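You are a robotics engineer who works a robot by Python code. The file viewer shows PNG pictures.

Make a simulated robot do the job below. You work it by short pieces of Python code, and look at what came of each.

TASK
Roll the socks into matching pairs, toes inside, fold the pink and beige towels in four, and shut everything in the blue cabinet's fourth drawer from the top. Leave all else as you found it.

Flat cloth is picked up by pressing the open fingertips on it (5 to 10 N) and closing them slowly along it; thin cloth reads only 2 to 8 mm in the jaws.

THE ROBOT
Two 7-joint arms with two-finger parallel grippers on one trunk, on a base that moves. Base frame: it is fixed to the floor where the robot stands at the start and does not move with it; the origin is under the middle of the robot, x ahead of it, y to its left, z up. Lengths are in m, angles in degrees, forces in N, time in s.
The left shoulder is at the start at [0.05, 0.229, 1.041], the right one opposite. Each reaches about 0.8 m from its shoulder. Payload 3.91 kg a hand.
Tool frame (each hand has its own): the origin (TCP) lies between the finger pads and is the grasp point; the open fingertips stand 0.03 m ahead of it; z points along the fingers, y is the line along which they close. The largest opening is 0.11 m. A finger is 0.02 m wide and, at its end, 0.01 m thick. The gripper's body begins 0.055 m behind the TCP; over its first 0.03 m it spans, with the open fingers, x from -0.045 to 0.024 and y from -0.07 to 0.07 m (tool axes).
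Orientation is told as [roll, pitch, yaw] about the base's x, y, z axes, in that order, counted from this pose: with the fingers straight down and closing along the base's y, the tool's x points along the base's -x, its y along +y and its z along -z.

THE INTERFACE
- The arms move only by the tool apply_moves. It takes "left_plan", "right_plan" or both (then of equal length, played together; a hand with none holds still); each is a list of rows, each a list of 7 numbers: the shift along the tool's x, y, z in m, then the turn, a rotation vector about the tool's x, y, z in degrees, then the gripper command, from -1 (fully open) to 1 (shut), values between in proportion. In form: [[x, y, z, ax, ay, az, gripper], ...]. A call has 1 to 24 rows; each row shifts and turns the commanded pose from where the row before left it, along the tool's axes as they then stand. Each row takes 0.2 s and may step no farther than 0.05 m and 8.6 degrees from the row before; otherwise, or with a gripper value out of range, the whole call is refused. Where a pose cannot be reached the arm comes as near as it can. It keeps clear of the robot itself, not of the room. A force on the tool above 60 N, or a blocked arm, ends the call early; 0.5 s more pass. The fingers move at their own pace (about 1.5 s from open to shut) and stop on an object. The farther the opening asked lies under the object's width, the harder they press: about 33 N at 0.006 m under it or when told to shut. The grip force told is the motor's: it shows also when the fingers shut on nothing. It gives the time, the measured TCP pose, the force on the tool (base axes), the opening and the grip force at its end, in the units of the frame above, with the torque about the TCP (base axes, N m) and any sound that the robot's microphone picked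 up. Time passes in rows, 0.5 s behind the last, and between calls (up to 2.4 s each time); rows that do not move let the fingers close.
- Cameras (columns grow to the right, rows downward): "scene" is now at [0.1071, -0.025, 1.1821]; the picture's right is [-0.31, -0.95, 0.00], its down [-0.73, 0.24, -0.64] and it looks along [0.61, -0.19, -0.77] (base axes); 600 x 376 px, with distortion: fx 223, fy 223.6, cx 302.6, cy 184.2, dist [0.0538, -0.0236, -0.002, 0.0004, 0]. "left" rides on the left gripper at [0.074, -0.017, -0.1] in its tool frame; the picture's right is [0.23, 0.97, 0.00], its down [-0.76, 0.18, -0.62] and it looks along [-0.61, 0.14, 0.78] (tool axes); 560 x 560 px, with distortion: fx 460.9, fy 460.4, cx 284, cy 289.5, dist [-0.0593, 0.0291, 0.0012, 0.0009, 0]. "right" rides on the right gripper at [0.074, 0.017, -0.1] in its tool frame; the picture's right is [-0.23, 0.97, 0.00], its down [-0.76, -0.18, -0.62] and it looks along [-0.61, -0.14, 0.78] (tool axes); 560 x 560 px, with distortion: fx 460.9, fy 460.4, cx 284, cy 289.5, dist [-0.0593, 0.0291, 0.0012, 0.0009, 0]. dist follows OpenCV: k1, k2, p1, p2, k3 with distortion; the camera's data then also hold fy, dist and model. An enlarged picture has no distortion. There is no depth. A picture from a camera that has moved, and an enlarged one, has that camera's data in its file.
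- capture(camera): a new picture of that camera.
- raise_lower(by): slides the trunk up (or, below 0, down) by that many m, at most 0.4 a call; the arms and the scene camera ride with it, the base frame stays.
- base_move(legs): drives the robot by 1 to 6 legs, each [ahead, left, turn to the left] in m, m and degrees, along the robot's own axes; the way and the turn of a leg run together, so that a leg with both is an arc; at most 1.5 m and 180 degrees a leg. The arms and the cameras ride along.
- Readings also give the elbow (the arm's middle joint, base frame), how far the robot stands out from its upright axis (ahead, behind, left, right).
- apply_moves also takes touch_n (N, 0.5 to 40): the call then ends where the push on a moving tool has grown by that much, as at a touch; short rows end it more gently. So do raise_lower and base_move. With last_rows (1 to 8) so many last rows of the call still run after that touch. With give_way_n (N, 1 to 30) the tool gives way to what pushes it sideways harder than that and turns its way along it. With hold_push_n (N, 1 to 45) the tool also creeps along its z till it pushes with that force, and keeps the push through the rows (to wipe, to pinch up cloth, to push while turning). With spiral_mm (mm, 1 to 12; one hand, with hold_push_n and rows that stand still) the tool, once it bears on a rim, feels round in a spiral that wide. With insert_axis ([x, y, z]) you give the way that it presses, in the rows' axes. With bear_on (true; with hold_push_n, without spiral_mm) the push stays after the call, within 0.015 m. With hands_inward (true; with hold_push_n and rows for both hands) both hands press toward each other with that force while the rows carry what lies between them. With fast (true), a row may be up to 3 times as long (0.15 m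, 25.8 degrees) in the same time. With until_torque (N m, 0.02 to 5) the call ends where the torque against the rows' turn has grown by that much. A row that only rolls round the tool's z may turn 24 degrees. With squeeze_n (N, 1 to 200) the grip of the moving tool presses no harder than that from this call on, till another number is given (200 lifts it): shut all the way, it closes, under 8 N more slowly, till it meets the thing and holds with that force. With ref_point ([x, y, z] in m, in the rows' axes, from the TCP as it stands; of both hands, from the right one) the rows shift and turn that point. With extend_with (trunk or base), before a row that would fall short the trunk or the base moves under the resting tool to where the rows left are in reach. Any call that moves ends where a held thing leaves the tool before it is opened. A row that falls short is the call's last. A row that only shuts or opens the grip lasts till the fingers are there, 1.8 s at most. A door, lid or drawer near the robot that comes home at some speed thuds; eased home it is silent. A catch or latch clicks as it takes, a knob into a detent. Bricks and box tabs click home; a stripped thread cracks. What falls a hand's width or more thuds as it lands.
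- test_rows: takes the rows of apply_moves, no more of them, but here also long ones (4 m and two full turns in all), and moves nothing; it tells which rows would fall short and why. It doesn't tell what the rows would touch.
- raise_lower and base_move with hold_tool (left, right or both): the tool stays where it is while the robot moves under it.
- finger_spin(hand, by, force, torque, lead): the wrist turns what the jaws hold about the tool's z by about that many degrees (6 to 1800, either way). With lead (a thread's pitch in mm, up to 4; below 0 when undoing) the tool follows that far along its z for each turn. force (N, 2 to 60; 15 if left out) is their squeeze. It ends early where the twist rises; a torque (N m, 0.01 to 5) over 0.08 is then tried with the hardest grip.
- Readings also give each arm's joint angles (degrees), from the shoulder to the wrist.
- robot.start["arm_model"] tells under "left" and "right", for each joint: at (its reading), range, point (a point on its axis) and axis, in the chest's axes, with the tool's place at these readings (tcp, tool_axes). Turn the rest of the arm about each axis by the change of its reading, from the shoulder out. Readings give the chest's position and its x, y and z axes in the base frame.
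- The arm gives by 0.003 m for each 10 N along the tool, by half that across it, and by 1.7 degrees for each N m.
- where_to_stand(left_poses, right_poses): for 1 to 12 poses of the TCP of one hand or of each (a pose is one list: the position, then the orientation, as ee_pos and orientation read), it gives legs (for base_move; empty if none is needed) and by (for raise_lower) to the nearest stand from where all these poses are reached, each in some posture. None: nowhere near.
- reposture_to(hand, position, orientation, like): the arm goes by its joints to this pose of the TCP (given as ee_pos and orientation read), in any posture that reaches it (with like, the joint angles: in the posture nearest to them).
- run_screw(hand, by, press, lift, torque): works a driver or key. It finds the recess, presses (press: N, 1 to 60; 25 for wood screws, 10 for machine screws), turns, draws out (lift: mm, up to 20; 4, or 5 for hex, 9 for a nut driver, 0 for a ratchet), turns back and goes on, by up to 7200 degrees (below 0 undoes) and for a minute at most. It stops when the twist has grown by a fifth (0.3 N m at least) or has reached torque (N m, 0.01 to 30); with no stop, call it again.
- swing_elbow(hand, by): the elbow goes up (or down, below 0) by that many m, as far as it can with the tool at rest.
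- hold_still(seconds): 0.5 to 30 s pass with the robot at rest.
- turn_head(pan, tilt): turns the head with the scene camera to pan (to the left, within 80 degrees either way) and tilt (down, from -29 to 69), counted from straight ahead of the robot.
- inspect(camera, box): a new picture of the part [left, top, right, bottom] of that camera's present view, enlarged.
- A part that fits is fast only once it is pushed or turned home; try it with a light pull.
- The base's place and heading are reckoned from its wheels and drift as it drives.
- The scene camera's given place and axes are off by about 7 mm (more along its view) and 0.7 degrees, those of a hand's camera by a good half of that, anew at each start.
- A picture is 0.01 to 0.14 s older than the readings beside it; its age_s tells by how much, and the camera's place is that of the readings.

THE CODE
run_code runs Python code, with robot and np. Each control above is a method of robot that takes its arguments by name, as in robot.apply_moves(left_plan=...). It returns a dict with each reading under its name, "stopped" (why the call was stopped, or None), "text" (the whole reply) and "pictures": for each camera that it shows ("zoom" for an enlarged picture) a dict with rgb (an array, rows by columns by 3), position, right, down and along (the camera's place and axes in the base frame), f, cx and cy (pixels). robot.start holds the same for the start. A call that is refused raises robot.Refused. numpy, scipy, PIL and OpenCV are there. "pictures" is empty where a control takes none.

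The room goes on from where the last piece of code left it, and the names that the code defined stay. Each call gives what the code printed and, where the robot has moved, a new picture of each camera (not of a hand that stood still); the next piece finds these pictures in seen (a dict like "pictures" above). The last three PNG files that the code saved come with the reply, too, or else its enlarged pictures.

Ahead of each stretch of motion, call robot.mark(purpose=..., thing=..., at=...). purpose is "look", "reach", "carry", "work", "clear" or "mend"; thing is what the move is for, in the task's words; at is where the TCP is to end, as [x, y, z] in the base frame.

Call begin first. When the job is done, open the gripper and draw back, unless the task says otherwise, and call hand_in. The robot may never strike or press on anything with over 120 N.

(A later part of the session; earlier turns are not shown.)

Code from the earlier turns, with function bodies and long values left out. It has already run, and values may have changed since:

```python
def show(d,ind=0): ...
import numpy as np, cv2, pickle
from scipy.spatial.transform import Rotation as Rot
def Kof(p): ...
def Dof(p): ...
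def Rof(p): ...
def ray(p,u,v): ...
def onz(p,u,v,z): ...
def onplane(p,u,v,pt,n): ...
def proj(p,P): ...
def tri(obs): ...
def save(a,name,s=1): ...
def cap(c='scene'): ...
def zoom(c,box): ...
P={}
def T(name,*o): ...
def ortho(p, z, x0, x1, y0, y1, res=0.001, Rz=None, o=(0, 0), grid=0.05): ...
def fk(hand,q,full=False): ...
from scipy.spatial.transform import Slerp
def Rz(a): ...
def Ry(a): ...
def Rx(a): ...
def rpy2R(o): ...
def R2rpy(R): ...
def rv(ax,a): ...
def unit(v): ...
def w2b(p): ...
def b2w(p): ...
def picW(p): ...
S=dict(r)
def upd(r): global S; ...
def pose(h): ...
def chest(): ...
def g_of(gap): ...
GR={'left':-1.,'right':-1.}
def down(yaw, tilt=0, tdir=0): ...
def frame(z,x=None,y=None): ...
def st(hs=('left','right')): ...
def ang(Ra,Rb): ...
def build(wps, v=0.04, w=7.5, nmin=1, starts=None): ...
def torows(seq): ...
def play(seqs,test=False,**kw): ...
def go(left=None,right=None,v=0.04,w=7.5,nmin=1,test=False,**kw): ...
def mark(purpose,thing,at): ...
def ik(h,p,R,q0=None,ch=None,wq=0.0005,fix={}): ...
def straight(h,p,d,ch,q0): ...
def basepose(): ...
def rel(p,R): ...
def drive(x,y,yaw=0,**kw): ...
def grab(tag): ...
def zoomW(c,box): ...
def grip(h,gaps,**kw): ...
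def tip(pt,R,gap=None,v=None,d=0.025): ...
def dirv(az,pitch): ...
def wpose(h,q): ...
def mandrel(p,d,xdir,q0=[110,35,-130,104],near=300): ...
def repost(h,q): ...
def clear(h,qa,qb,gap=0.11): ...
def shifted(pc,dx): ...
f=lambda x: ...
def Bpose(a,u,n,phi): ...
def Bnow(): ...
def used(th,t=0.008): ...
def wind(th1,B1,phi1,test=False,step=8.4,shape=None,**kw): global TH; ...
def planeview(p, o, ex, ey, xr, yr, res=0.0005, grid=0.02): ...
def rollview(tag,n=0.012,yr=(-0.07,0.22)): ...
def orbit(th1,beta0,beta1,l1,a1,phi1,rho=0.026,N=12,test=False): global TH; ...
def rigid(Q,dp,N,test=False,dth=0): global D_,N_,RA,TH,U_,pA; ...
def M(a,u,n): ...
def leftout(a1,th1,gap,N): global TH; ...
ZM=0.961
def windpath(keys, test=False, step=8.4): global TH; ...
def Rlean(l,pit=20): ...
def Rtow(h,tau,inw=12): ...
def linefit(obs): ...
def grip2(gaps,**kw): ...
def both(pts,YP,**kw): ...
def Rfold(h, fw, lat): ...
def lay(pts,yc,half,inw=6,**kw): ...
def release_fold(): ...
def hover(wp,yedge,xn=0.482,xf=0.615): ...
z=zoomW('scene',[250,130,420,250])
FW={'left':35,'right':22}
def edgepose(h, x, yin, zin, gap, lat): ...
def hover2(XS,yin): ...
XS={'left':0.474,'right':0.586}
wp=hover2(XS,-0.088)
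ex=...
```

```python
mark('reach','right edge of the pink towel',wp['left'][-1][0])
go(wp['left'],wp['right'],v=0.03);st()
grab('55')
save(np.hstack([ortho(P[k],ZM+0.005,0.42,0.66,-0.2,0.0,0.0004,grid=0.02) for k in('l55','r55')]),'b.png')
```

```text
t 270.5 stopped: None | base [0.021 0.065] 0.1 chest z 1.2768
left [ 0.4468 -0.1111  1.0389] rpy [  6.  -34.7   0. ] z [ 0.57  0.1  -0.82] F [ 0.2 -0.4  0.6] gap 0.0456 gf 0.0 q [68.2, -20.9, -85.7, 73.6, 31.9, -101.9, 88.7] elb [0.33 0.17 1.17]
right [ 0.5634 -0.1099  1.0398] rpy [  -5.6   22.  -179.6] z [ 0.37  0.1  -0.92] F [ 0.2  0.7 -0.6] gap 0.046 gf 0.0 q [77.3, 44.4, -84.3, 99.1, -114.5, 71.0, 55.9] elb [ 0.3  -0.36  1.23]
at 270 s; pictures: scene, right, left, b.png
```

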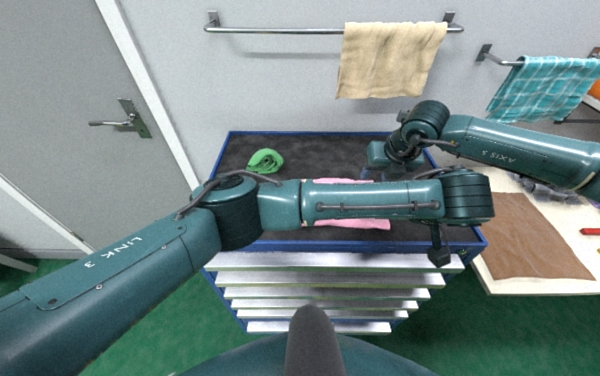

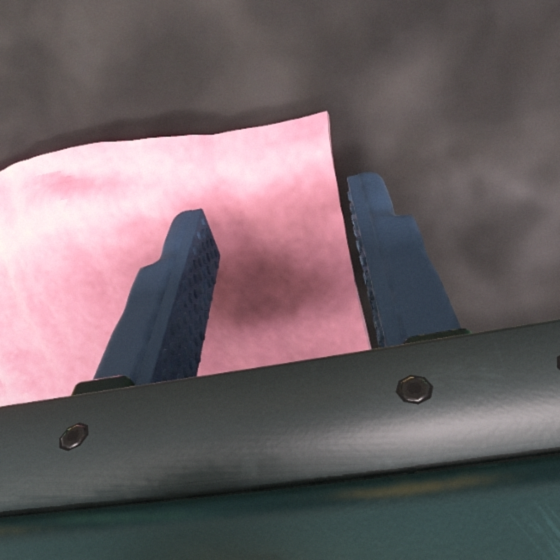

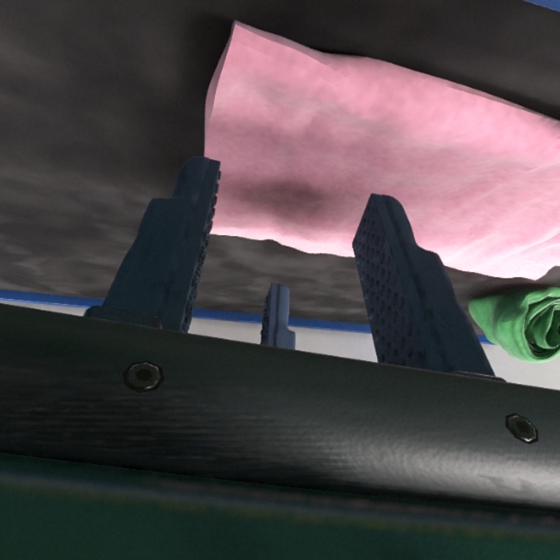

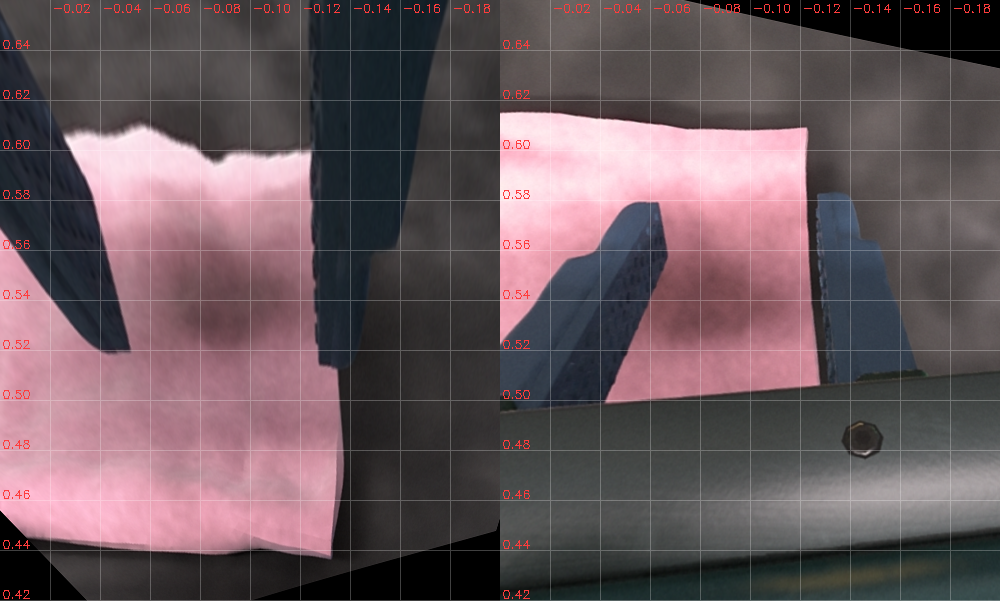

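```python
XS={'left':0.464,'right':0.583};YIN={'left':-0.0955,'right':-0.083}
wp={h:[edgepose(h,XS[h]-0.003,YIN[h]-0.001,ZM+0.013,0.046,-6)+(None,)] for h in XS}
go(wp['left'],wp['right'],v=0.012)
g=g_of(0.046);rows=[[0,0,0,0,0,0,g]]*5
upd(robot.apply_moves(left_plan=rows,right_plan=rows,hold_push_n=6,squeeze_n=200));st()
def innertip(h,gap):
    p,R=pose(h);yl=R[:,1]*np.sign(R[1,1]);return p+0.03*R[:,2]+gap/2*yl-np.array([0,0,0.01*abs(R[2,0])])
print([innertip(h,0.046) for h in XS])
```

```text
t 273.4 stopped: None | base [0.021 0.065] 0.1 chest z 1.2781
left [ 0.4508 -0.121   0.995 ] rpy [  6.2 -35.3  -0.1] z [ 0.57  0.11 -0.81] F [-0.1 -0.6  1.6] gap 0.0456 gf 0.0 q [64.2, -23.0, -89.6, 66.5, 28.7, -95.8, 89.2] elb [0.32 0.16 1.16]
right [ 0.5741 -0.1084  0.9948] rpy [ -6.4  22.1 179.8] z [ 0.37  0.11 -0.92] F [-0.8  0.1  4.2] gap 0.046 gf 0.1 q [73.7, 42.1, -87.0, 93.8, -117.3, 64.8, 55.6] elb [ 0.31 -0.35  1.21]
[array([ 0.4667, -0.0949,  0.9669]), array([ 0.5844, -0.0822,  0.9658])]
at 273 s; pictures: scene, right, left
```

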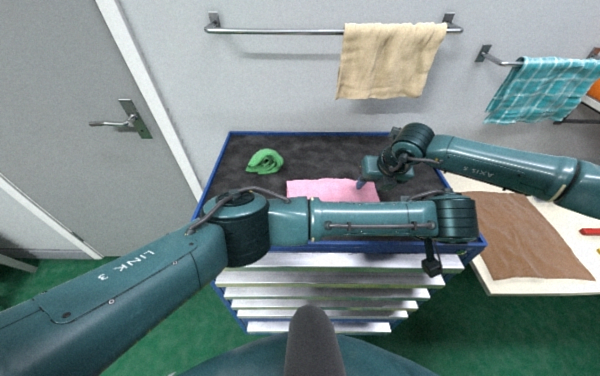

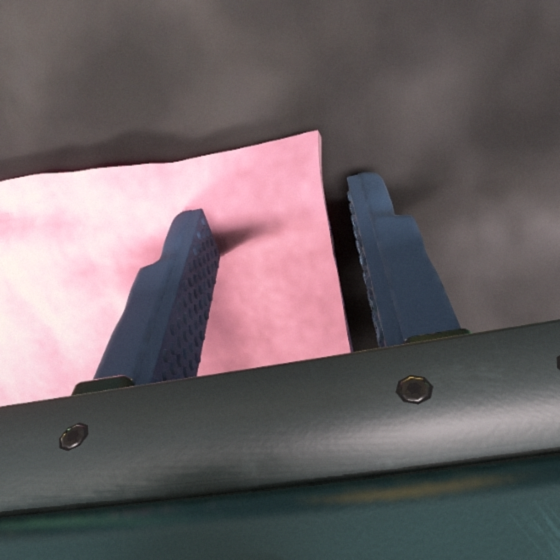

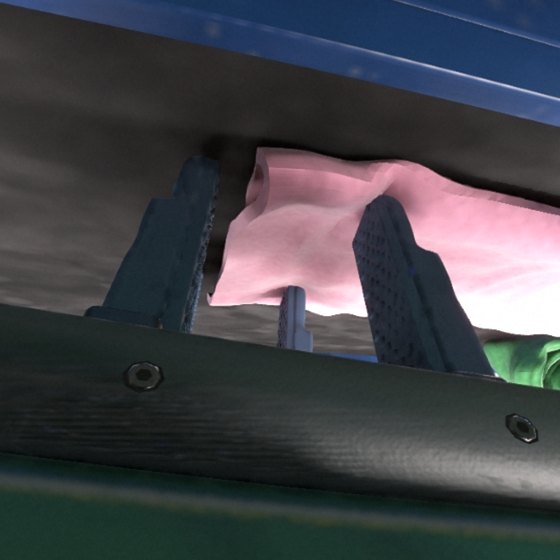

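```python
upd(robot.apply_moves(left_plan=[[0,0,0,0,0,0,g]]*4,hold_push_n=6));st(['left'])
def scoop(hs,gap0=0.046,gap1=0.011,lat0=-6,lat1=-12,N=8,dz=-0.001):
    seqs={}
    for h in hs:
        t0=innertip(h,gap0);p,R=pose(h);s=[(p,R,GR[h])]
        for i in range(1,N+1):
            f=i/N;gp=gap0+(gap1-gap0)*f;e,Re=edgepose(h,t0[0],t0[1],t0[2]+dz,gp,lat0+(lat1-lat0)*f**2)
            s.append((e,Re,g_of(max(0.013,gp-0.002)) if i<N else 1.))
        s.append(s[-1]);s.append(s[-1]);seqs[h]=s
    return play(seqs)
mark('work','pink towel, second fold',pose('left')[0])
scoop(['left','right']);st()
```

```text
t 274.6 stopped: None | base [0.021 0.065] 0.1 chest z 1.278
left [ 0.4524 -0.1205  0.9925] rpy [  6.3 -35.3  -0.1] z [ 0.57  0.11 -0.81] F [-0.5 -0.5  3.6] gap 0.0456 gf 0.2 q [64.0, -23.1, -89.8, 65.9, 28.5, -95.3, 89.0] elb [0.32 0.16 1.16]
t 276.7 stopped: None | base [0.021 0.065] 0.1 chest z 1.2773
left [ 0.4529 -0.1067  0.9927] rpy [ 11.1 -35.2   0.4] z [ 0.56  0.2  -0.8 ] F [ 1.4 -1.5  5.1] gap 0.0072 gf 16.1 q [65.6, -23.8, -91.5, 64.6, 31.1, -99.0, 90.4] elb [0.32 0.16 1.16]
right [ 0.5736 -0.0944  0.9954] rpy [-11.9  22.2 179.9] z [ 0.37  0.21 -0.91] F [-0.6 -1.   4.8] gap 0.008 gf 31.6 q [72.3, 42.5, -85.2, 93.7, -114.2, 60.8, 52.8] elb [ 0.3  -0.35  1.2 ]
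at 277 s; pictures: scene, right, left
```

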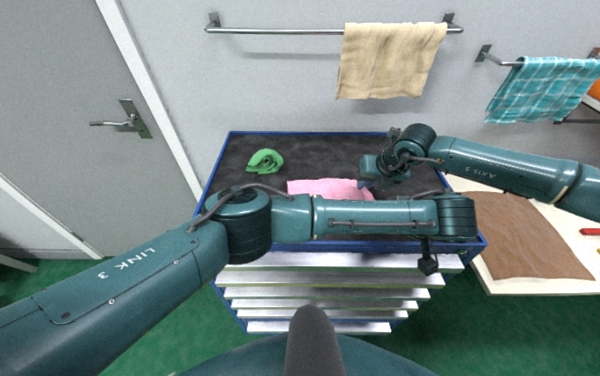

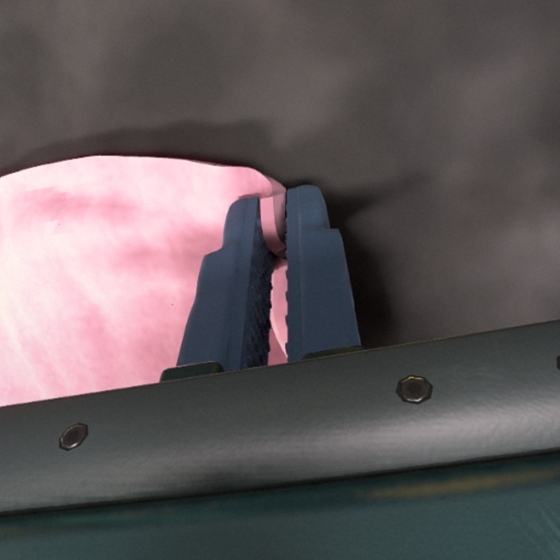

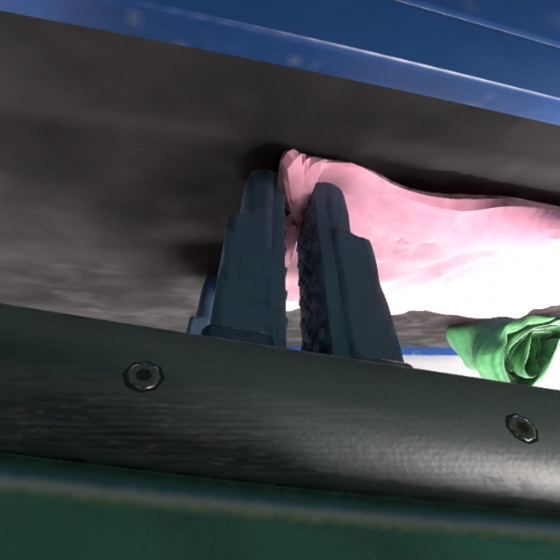

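```python
T0={h:innertip(h,0.008) for h in XS};print(T0)
def arc(pts,gap=0.008,cmd=None,**kw):
    wp={h:[edgepose(h,T0[h][0],T0[h][1]+dy,T0[h][2]+dz,gap,lat)+(cmd,) for dy,dz,lat in pts] for h in XS}
    return go(wp['left'],wp['right'],**kw)
arc([(0.012,0.03,-8),(0.045,0.063,0)],v=0.012);st()
grab('56');z=zoomW('scene',[260,130,420,240]);save(z['rgb'],'a.png',1.4)
```

```text
{'left': array([ 0.4693, -0.0969,  0.9635]), 'right': array([ 0.5844, -0.0843,  0.9652])}
t 278.6 stopped: None | base [0.021  0.0651] 0.1 chest z 1.2775
left [ 0.4535 -0.0551  1.0549] rpy [  0.1 -34.5  -0.1] z [ 0.57  0.   -0.82] F [ 0.  -0.7  0.5] gap 0.0068 gf 14.9 q [68.6, -6.8, -83.0, 92.1, 33.7, -101.1, 88.7] elb [0.36 0.24 1.17]
right [ 0.5737 -0.0434  1.0571] rpy [   0.    21.9 -179.9] z [ 0.37  0.   -0.93] F [-0.2  0.6 -0.3] gap 0.0061 gf 24.7 q [81.4, 30.6, -86.3, 93.0, -117.0, 79.9, 64.2] elb [ 0.35 -0.3   1.24]
at 279 s; pictures: scene, right, left, a.png
```

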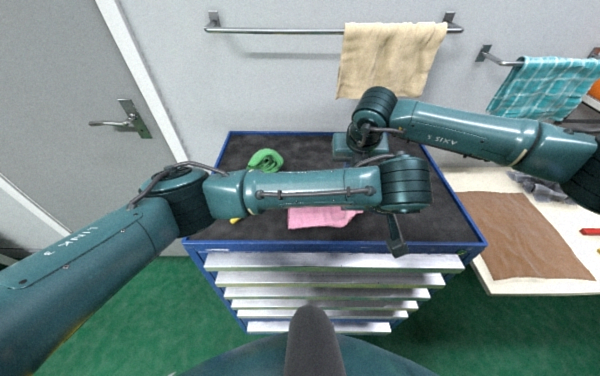

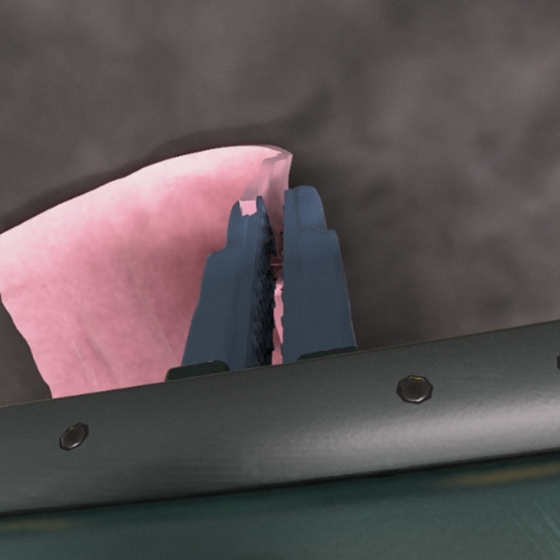

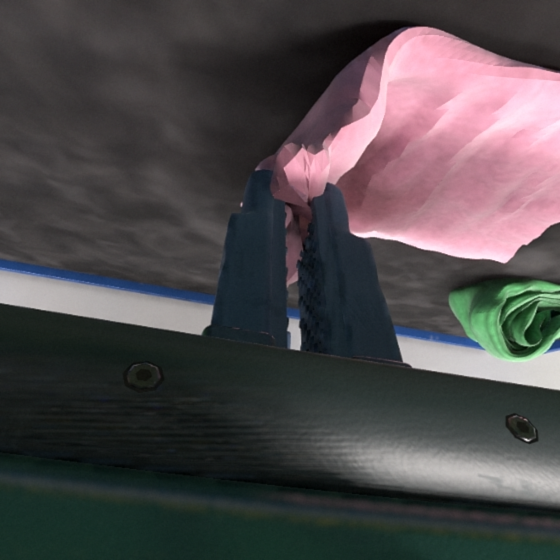

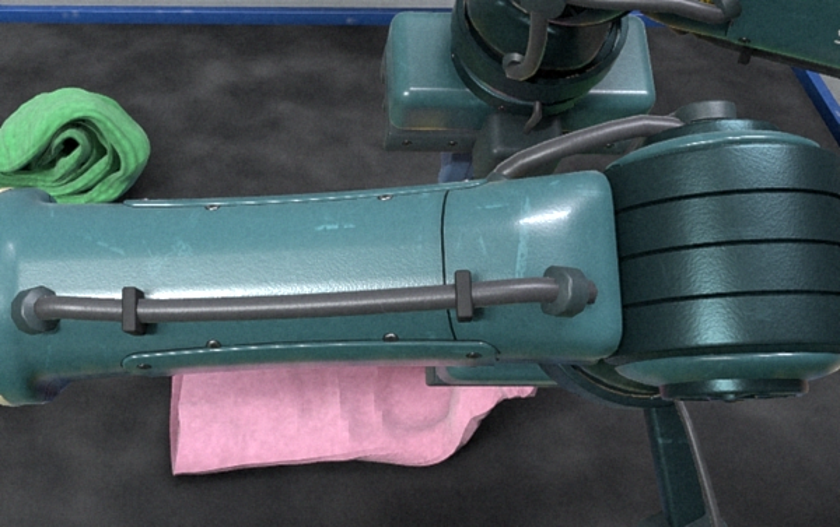

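```python
save(zoomW('right',[190,110,370,290])['rgb'],'a.png',1.3);save(zoomW('left',[200,20,460,280])['rgb'],'b.png',1.3)
```

```text
at 279 s; pictures: a.png, b.png
```

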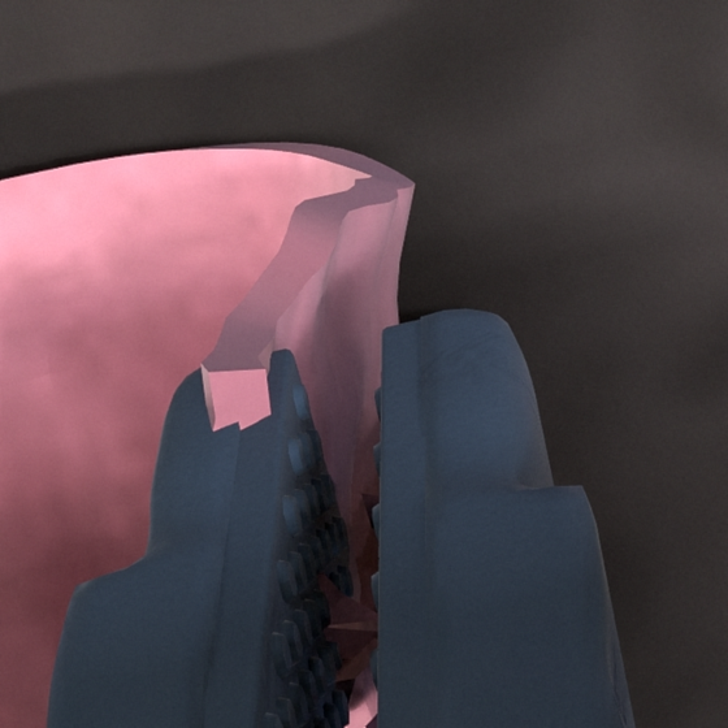

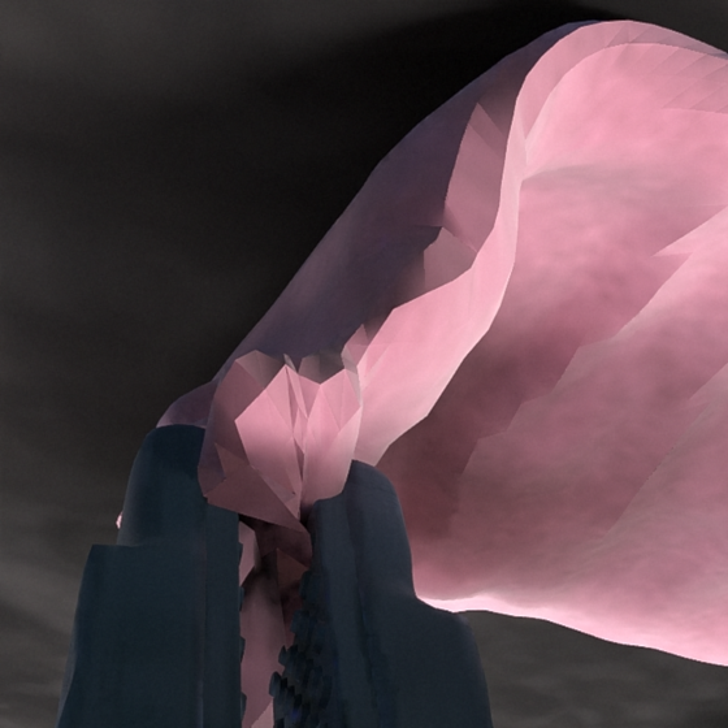

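```python
arc([(0.09,0.074,10),(0.135,0.052,21),(0.162,0.026,27)],v=0.012);st()
grab('57');z=zoomW('scene',[240,130,400,240]);save(z['rgb'],'a.png',1.4)
save(np.hstack([ortho(P[k],ZM+0.005,0.42,0.66,-0.04,0.16,0.0004,grid=0.02) for k in('l57','r57')]),'b.png')
```

```text
t 281.6 stopped: None | base [0.021  0.0651] 0.1 chest z 1.2764
left [0.4533 0.0763 1.019 ] rpy [-27.  -35.   -0.3] z [ 0.51 -0.46 -0.73] F [-0.2 -0.8  0.6] gap 0.0061 gf 13.2 q [56.3, 34.1, -78.0, 120.3, 33.3, -64.0, 77.4] elb [0.29 0.46 1.13]
right [0.5741 0.0879 1.0211] rpy [ 26.9  21.8 179.9] z [ 0.33 -0.45 -0.83] F [ 0.6 -0.2  1. ] gap 0.0061 gf 25.0 q [81.8, -10.0, -97.8, 54.1, -122.5, 97.4, 71.3] elb [ 0.37 -0.09  1.23]
at 282 s; pictures: scene, right, left, a.png, b.png
```

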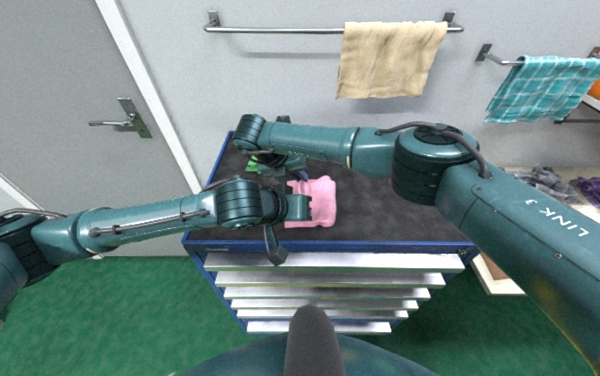

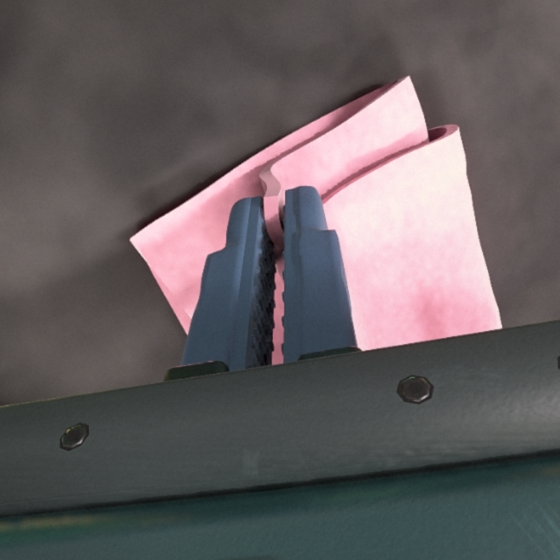

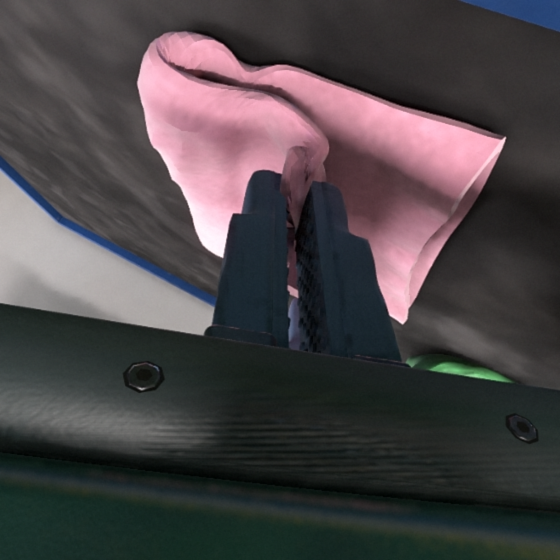

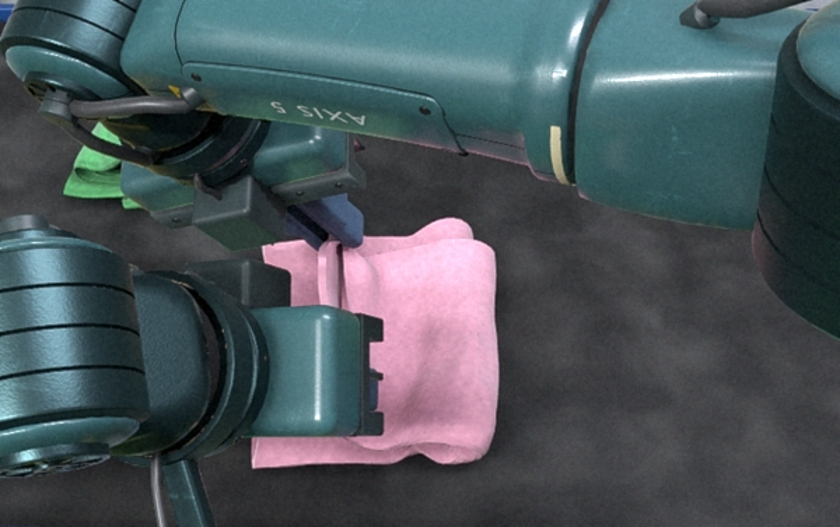

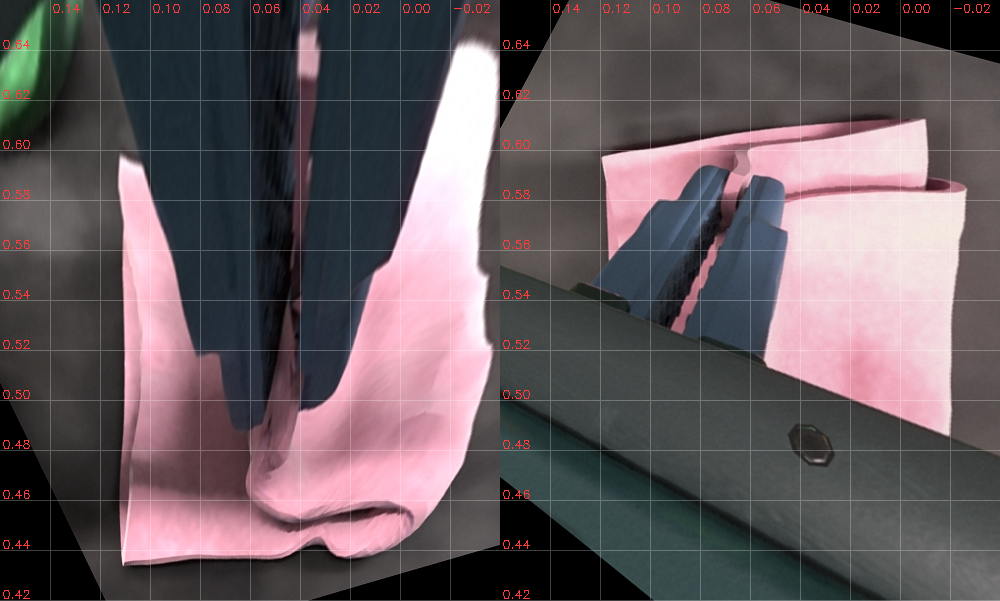

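```python
arc([(0.171,0.014,28)],v=0.006)
grip2([0.022])
mark('clear','pink towel',(0.45,0.13,1.1))
arc([(0.195,0.013,26),(0.22,0.018,20),(0.232,0.05,10),(0.225,0.11,0)],gap=0.022,v=0.012);st()
grab('58');z=zoomW('scene',[240,130,400,240]);save(z['rgb'],'a.png',1.4)
save(np.hstack([ortho(P[k],ZM+0.012,0.42,0.66,-0.04,0.16,0.0004,grid=0.02) for k in('l58','r58')]),'b.png')
```

```text
t 286.3 stopped: None | base [0.021  0.0651] 0.1 chest z 1.2781
left [0.4515 0.117  1.1042] rpy [ -0.1 -35.2  -0.1] z [ 0.58 -0.   -0.82] F [ 0.2 -0.6  0.3] gap 0.022 gf 0.1 q [71.4, 24.6, -75.9, 122.9, 42.5, -103.9, 85.2] elb [0.35 0.41 1.19]
right [0.5727 0.1301 1.1073] rpy [ -0.4  22.3 179.6] z [ 0.38  0.   -0.93] F [ 0.3  0.6 -0.6] gap 0.0217 gf 0.0 q [86.5, 1.2, -83.9, 71.8, -116.1, 86.8, 70.5] elb [ 0.38 -0.15  1.26]
at 286 s; pictures: scene, right, left, a.png, b.png
```

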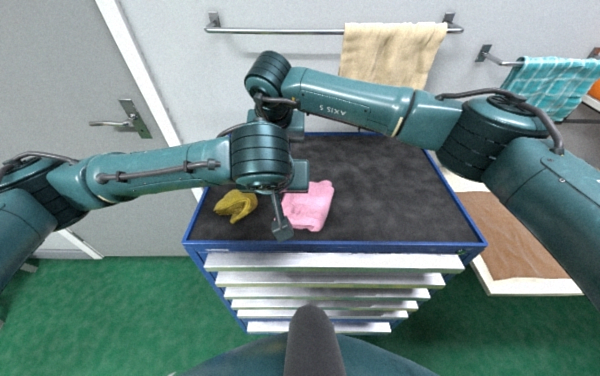

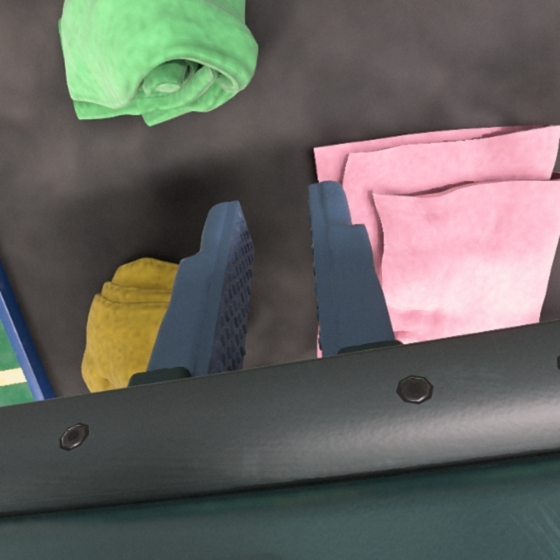

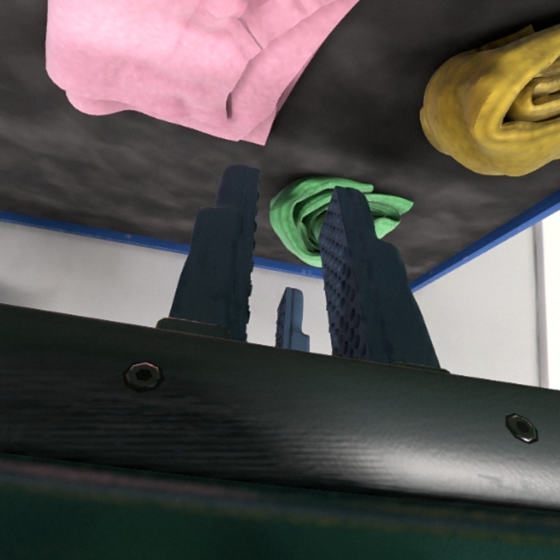

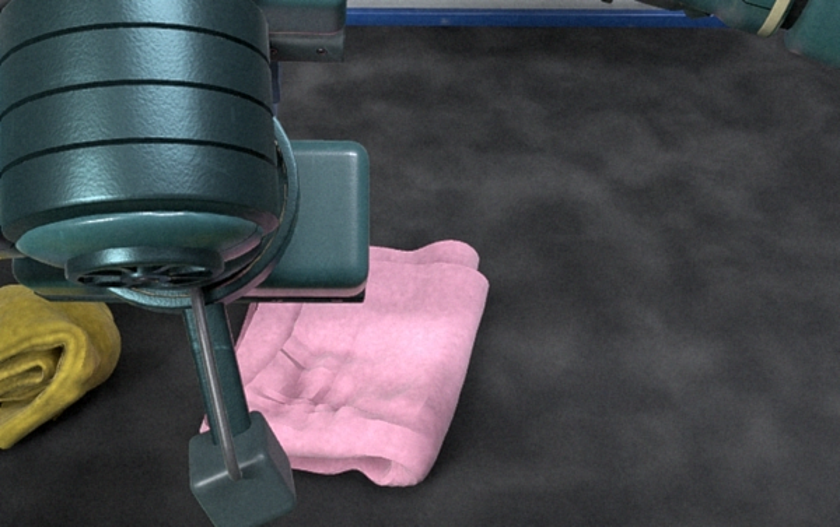

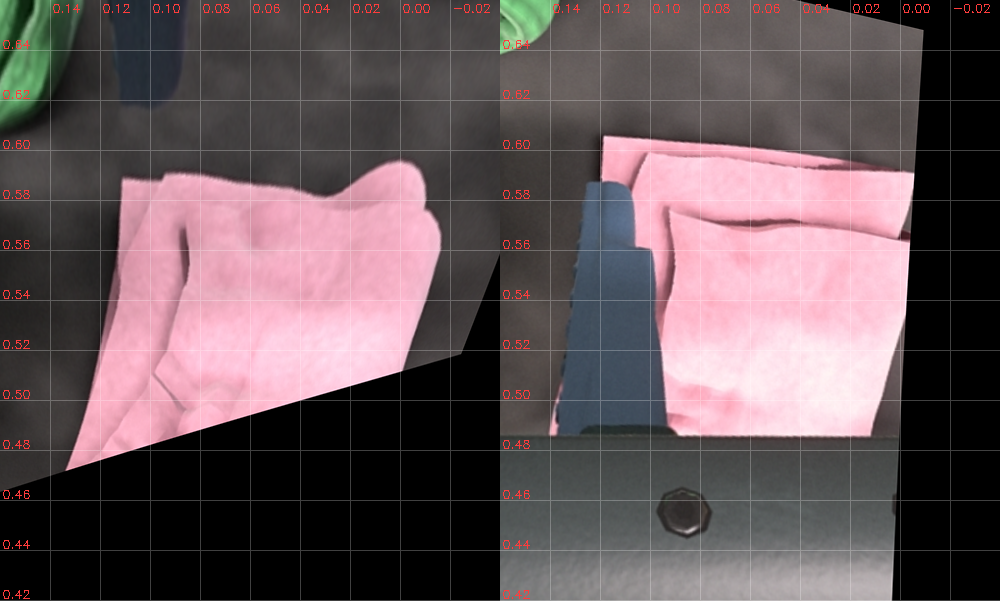

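```python
wp={}
for h,y in(('left',0.10),('right',-0.13)):
    R=Rtow(h,60,16);p0,Ra=pose(h);sl=Slerp([0,1],Rot.from_matrix([Ra,R]));e=np.array([0.66,y,1.35])
    wp[h]=[((p0+e)/2+(np.array([-0.05,0.05,0.02]) if h=='left' else np.array([0.01,-0.07,0.03])),sl(0.5).as_matrix(),0.055),(e,R,0.055)]
t=go(wp['left'],wp['right'],v=0.035,w=8,test=True)
if 'every row' in t['text']:
    mark('reach','beige towel',wp['left'][-1][0])
    go(wp['left'],wp['right'],v=0.035,w=8);st()
    grab('59');z=zoomW('scene',[255,165,365,245]);save(z['rgb'],'a.png',1.5);P['z59']=z
    save(ortho(z,ZM+0.01,0.40,0.66,-0.06,0.2,0.0004,grid=0.02),'b.png')
```

```text
14 rows; every row is in reach
t 289.7 stopped: None | base [0.021  0.0651] 0.1 chest z 1.2776
left [0.6619 0.0996 1.3492] rpy [  60.6   -7.9 -103.7] z [ 0.83 -0.27 -0.49] F [-0.3 -0.4  0.4] gap 0.0551 gf 0.1 q [102.4, 21.6, -77.6, 81.8, 56.5, -64.0, -33.0] elb [0.36 0.39 1.35]
right [ 0.6605 -0.1292  1.3507] rpy [-60.8  -7.7 104. ] z [ 0.83  0.27 -0.48] F [ 0.2  1.  -1.6] gap 0.0543 gf 0.0 q [87.2, 41.1, -54.5, 89.4, -119.9, 68.2, 124.4] elb [ 0.32 -0.35  1.28]
at 290 s; pictures: scene, right, left, a.png, b.png
```

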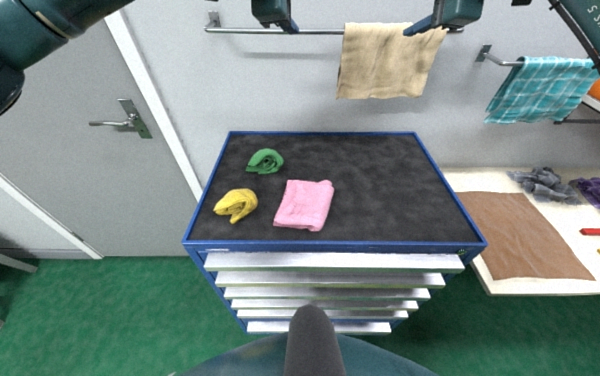

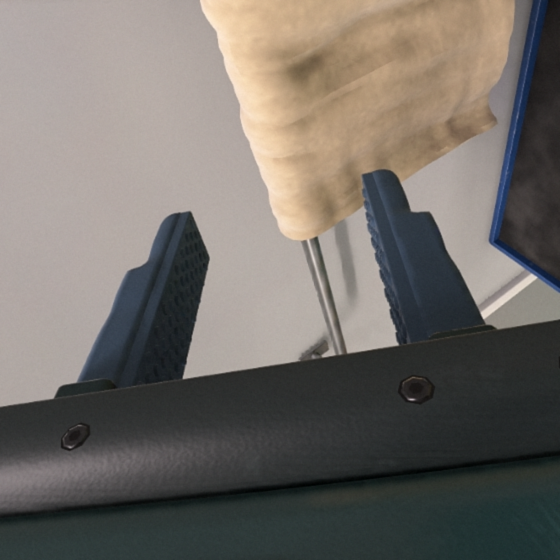

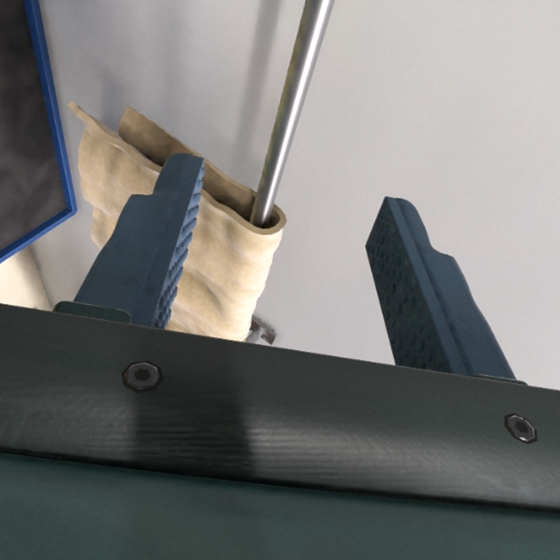

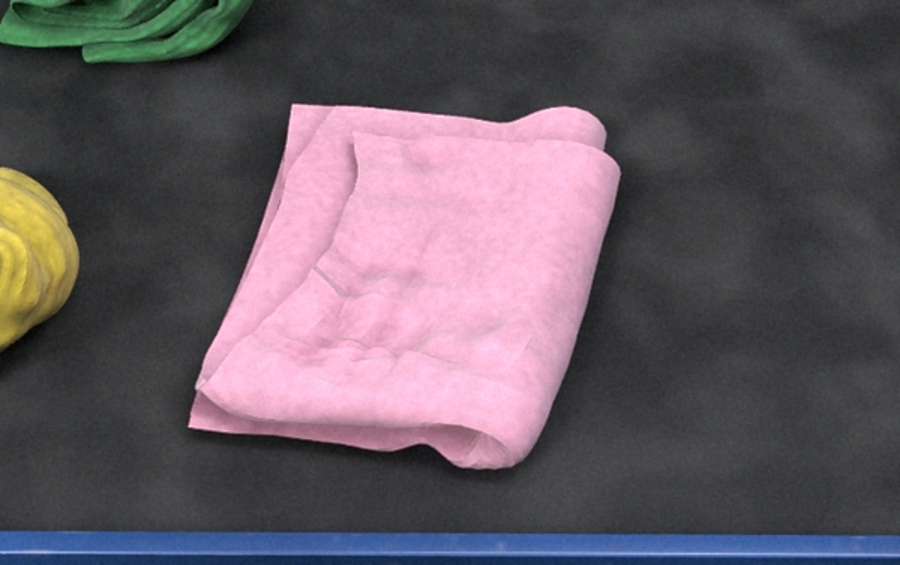

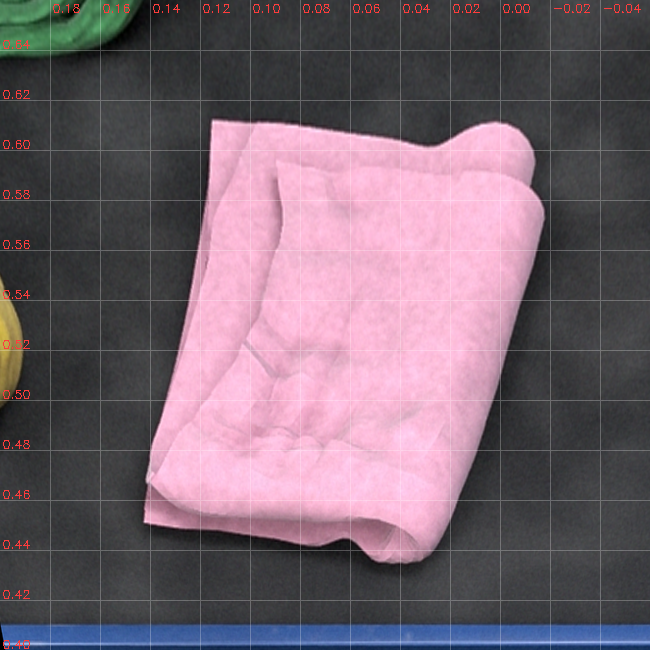

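```python
T('beige front L',(P['r7'],57,142),(P['l39'],420,224),(P['l59'],70,102),(P['r59'],496,122))
T('beige back L',(P['r7'],79.5,183.5),(P['l39'],444,245),(P['l59'],128,107))
drive(0.02,-0.085,0);st()
grab('60')
print(linefit([('l59',317,5),('l59',262,215),('r59',311,245),('r59',337,345),('r7',100,337),('r7',490,266)]))
```

```text
beige front L [ 0.7608 -0.0113  1.1298] [0.0059 0.0088 0.0051 0.0037]
beige back L [ 0.7996 -0.0231  1.1477] [0.0062 0.0068 0.0052]
t 292.0 stopped: None | base [ 0.0217 -0.0782] 0.1 chest z 1.2774
left [ 0.6607 -0.0499  1.3494] rpy [  60.6   -7.9 -103.7] z [ 0.83 -0.27 -0.49] F [-0.1 -0.4  0.7] gap 0.0551 gf 0.0 q [102.4, 21.7, -77.6, 82.1, 56.4, -64.1, -32.8] elb [0.36 0.25 1.34]
right [ 0.6594 -0.2789  1.35  ] rpy [-60.8  -7.7 103.9] z [ 0.83  0.27 -0.48] F [ 0.  1. -1.] gap 0.0543 gf 0.1 q [87.2, 41.1, -54.5, 89.4, -119.9, 68.2, 124.3] elb [ 0.32 -0.5   1.28]
(array([0.7708, 1.2885]), array([-0.0012, -0.0009,  0.0011,  0.0012,  0.0005, -0.0006]))
at 292 s; pictures: scene, right, left
```

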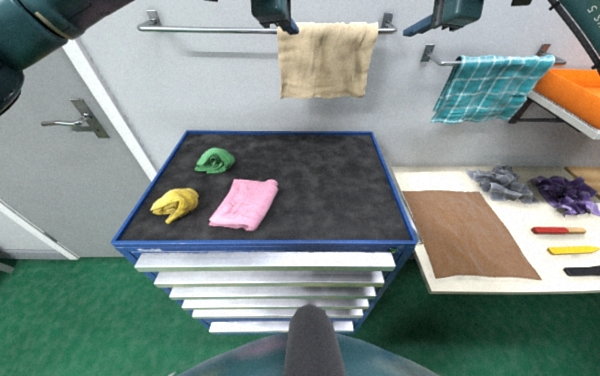

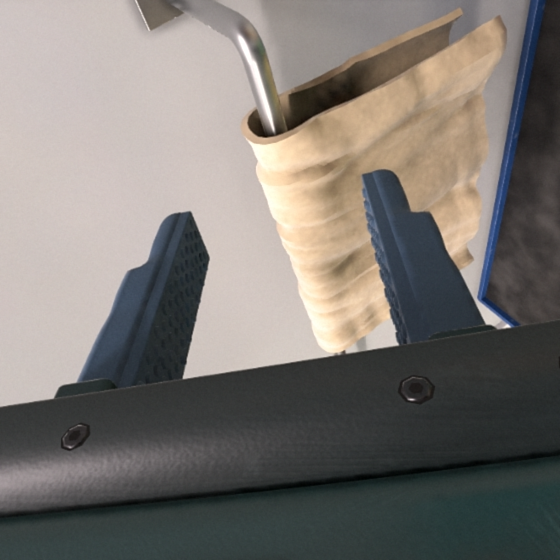

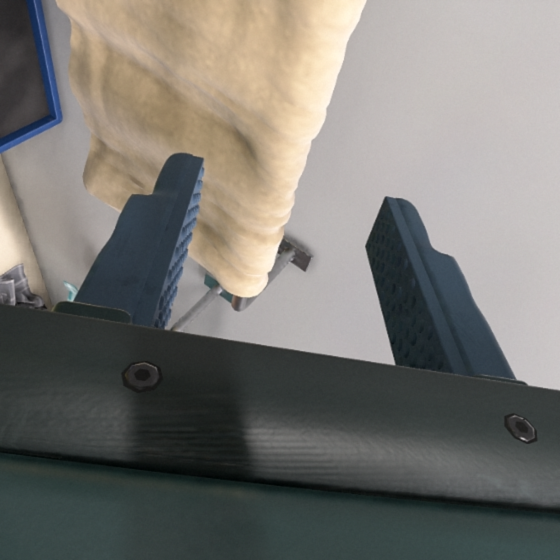

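```python
for xr in(0.77,0.776):
    print('L',onplane(P['l59'],261,223,(xr,0,0),(1,0,0)),'R',onplane(P['r60'],276,133,(xr,0,0),(1,0,0)),'L by r60',onplane(P['r60'],335,352,(xr,0,0),(1,0,0)))
print(linefit([('r60',260,70),('r60',273,120),('r7',100,337),('r7',490,266)]))
print(S['chest position'],b2w(S['chest position']))
rail=np.array([0.774,0,1.2875]);YP={'left':-0.043,'right':-0.232};TAU=52
yup=np.array([np.cos(np.radians(TAU)),0,np.sin(np.radians(TAU))])
G={h:rail+np.array([0,YP[h],0])-0.018*Rtow(h,TAU)[:,2] for h in YP}
wp={h:[(G[h]-0.045*Rtow(h,TAU)[:,2]+0.005*yup,Rtow(h,TAU),0.055)] for h in YP}
ex={h:wp[h]+[(G[h],Rtow(h,TAU),None),((0.69,YP[h],1.445),Rtow(h,63),None),((0.65,YP[h],1.475),Rtow(h,65),None)] for h in YP}
go(ex['left'],ex['right'],test=True)
mark('reach','beige towel',G['left'])
go(wp['left'],wp['right'],v=0.02);st();grab('61')
```

```text
L [ 0.77   -0.0095  1.2886] R [ 0.77  -0.238  1.292] L by r60 [0.77   0.0053 1.2928]
L [ 0.776  -0.0164  1.2858] R [ 0.776  -0.2335  1.2893] L by r60 [0.776  0.0177 1.2902]
(array([0.7786, 1.2877]), array([-0.0002,  0.0002,  0.0006, -0.0006]))
[0.234, 0.0573, 1.2774] [ 0.0202 -0.0802  1.2774]
9 rows; every row is in reach
t 293.3 stopped: None | base [ 0.0216 -0.0784] 0.1 chest z 1.2774
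left [ 0.7285 -0.0303  1.3292] rpy [ 52.5  -7.5 -99.5] z [ 0.77 -0.21 -0.6 ] F [-0.3 -0.7  0.5] gap 0.0551 gf 0.2 q [101.7, 12.2, -76.7, 56.2, 64.4, -63.2, -48.6] elb [0.37 0.2  1.34]
right [ 0.7287 -0.2448  1.3288] rpy [-52.5  -7.4  99.6] z [ 0.77  0.21 -0.6 ] F [-0.5  0.8 -0.9] gap 0.0543 gf 0.1 q [92.3, 25.1, -58.7, 64.0, -121.1, 69.7, 118.6] elb [ 0.36 -0.42  1.3 ]
at 293 s; pictures: scene, right, left
```

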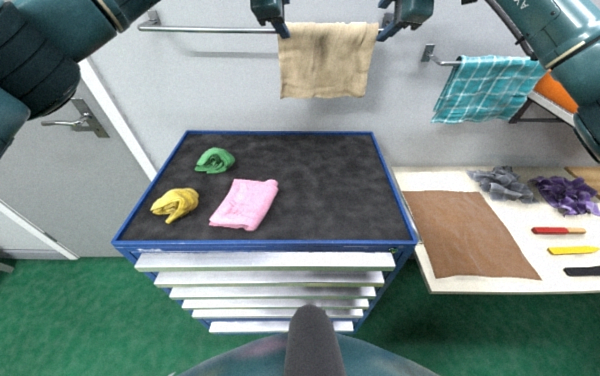

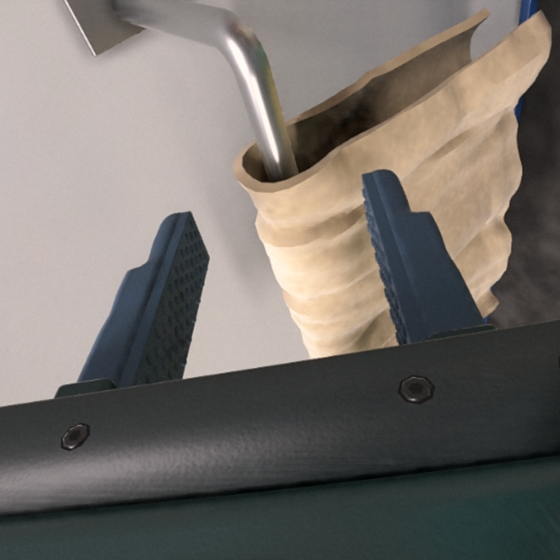

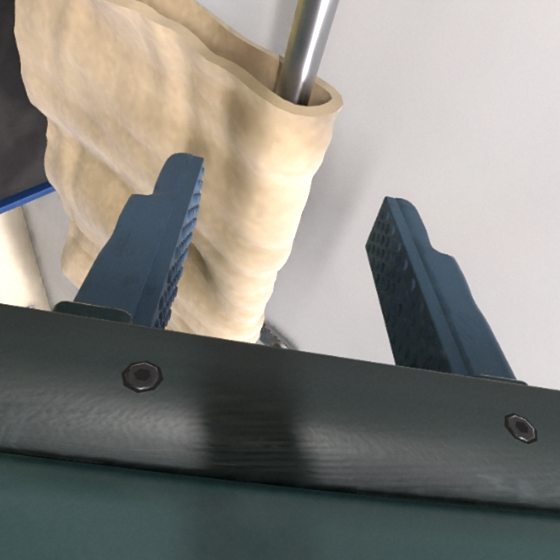

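```python
T('R end',(P['r60'],276,135),(P['r61'],282,182))
T('R end loop apex',(P['r60'],241,126),(P['r61'],233,165))
T('L end',(P['l59'],261,225),(P['l61'],292,104))
for xr in(0.77,0.775,0.78):
    print('L',onplane(P['l61'],293,101,(xr,0,0),(1,0,0)),'R',onplane(P['r61'],281,177,(xr,0,0),(1,0,0)))
for k,h in(('l61','left'),('r61','right')):
    im=P[k]['rgb'].copy()
    for y in np.arange(-0.28,0.04,0.02):
        u,v=proj(P[k],[0.774,y,1.2875])[0]
        if 0<u<560 and 0<v<560 and (np.array([0.774,y,1.2875])-P[k]['position'])@P[k]['along']>0.05: cv2.circle(im,(int(u),int(v)),2,(255,0,0),-1);cv2.putText(im,'%.2f'%y,(int(u)+5,int(v)),0,0.35,(255,0,0),1)
    save(im,k+'.png',1.2)
```

```text
R end [ 0.7911 -0.22    1.2833] [0.0009 0.0009]
R end loop apex [ 0.8019 -0.2314  1.2973] [0.0009 0.0009]
L end [ 0.7714 -0.0121  1.2889] [0.0007 0.0007]
L [ 0.77   -0.0096  1.2907] R [ 0.77   -0.2393  1.296 ]
L [ 0.775  -0.0127  1.2875] R [ 0.775  -0.2351  1.293 ]
L [ 0.78   -0.0158  1.2842] R [ 0.78   -0.2309  1.29  ]
at 293 s; pictures: l61.png, r61.png
```

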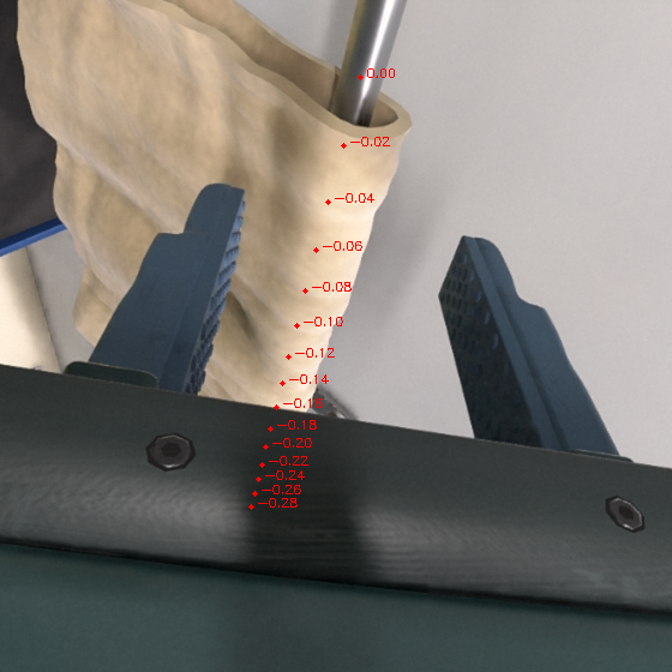

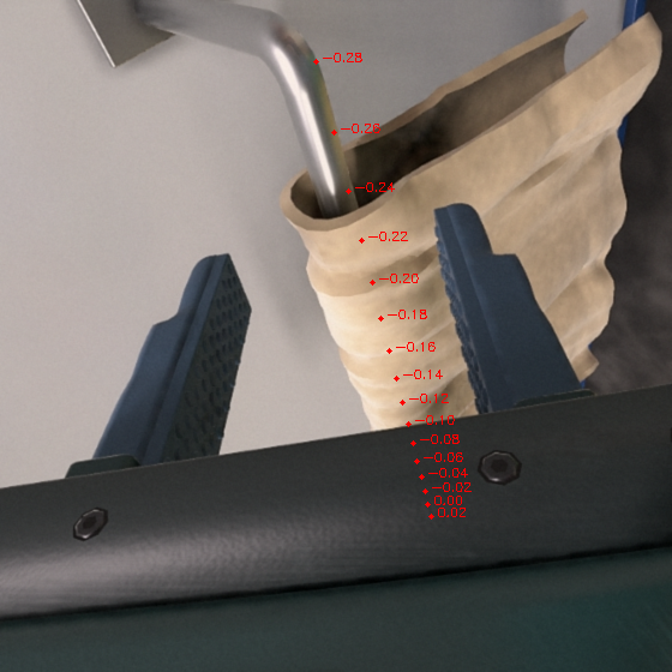

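```python
C={'left':np.array([0.7735,-0.036,1.2885]),'right':np.array([0.780,-0.210,1.290])}
G={h:C[h]-0.018*Rtow(h,TAU)[:,2] for h in C}
wp={h:[(G[h]-0.02*Rtow(h,TAU)[:,2]+0.003*yup,Rtow(h,TAU),0.055),(G[h]+0.0005*yup,Rtow(h,TAU),0.055,0.008)] for h in C}
go(wp['left'],wp['right'],v=0.012)
grip2([0.035,0.0],squeeze_n=5);st()
```

```text
t 298.6 stopped: None | base [ 0.0216 -0.0784] 0.1 chest z 1.2773
left [ 0.7597 -0.0319  1.2996] rpy [ 52.4  -7.3 -99.4] z [ 0.77 -0.21 -0.61] F [-1.3 -0.   0.5] gap 0.0186 gf 4.4 q [98.9, 7.2, -76.4, 44.9, 64.4, -58.1, -54.6] elb [0.37 0.17 1.33]
right [ 0.7653 -0.2141  1.2999] rpy [-52.3  -7.3  99.5] z [ 0.77  0.21 -0.61] F [-4.4  1.  -0.9] gap 0.0186 gf 4.8 q [92.0, 16.3, -60.3, 50.6, -122.8, 63.4, 115.3] elb [ 0.37 -0.38  1.3 ]
at 299 s; pictures: scene, right, left
```

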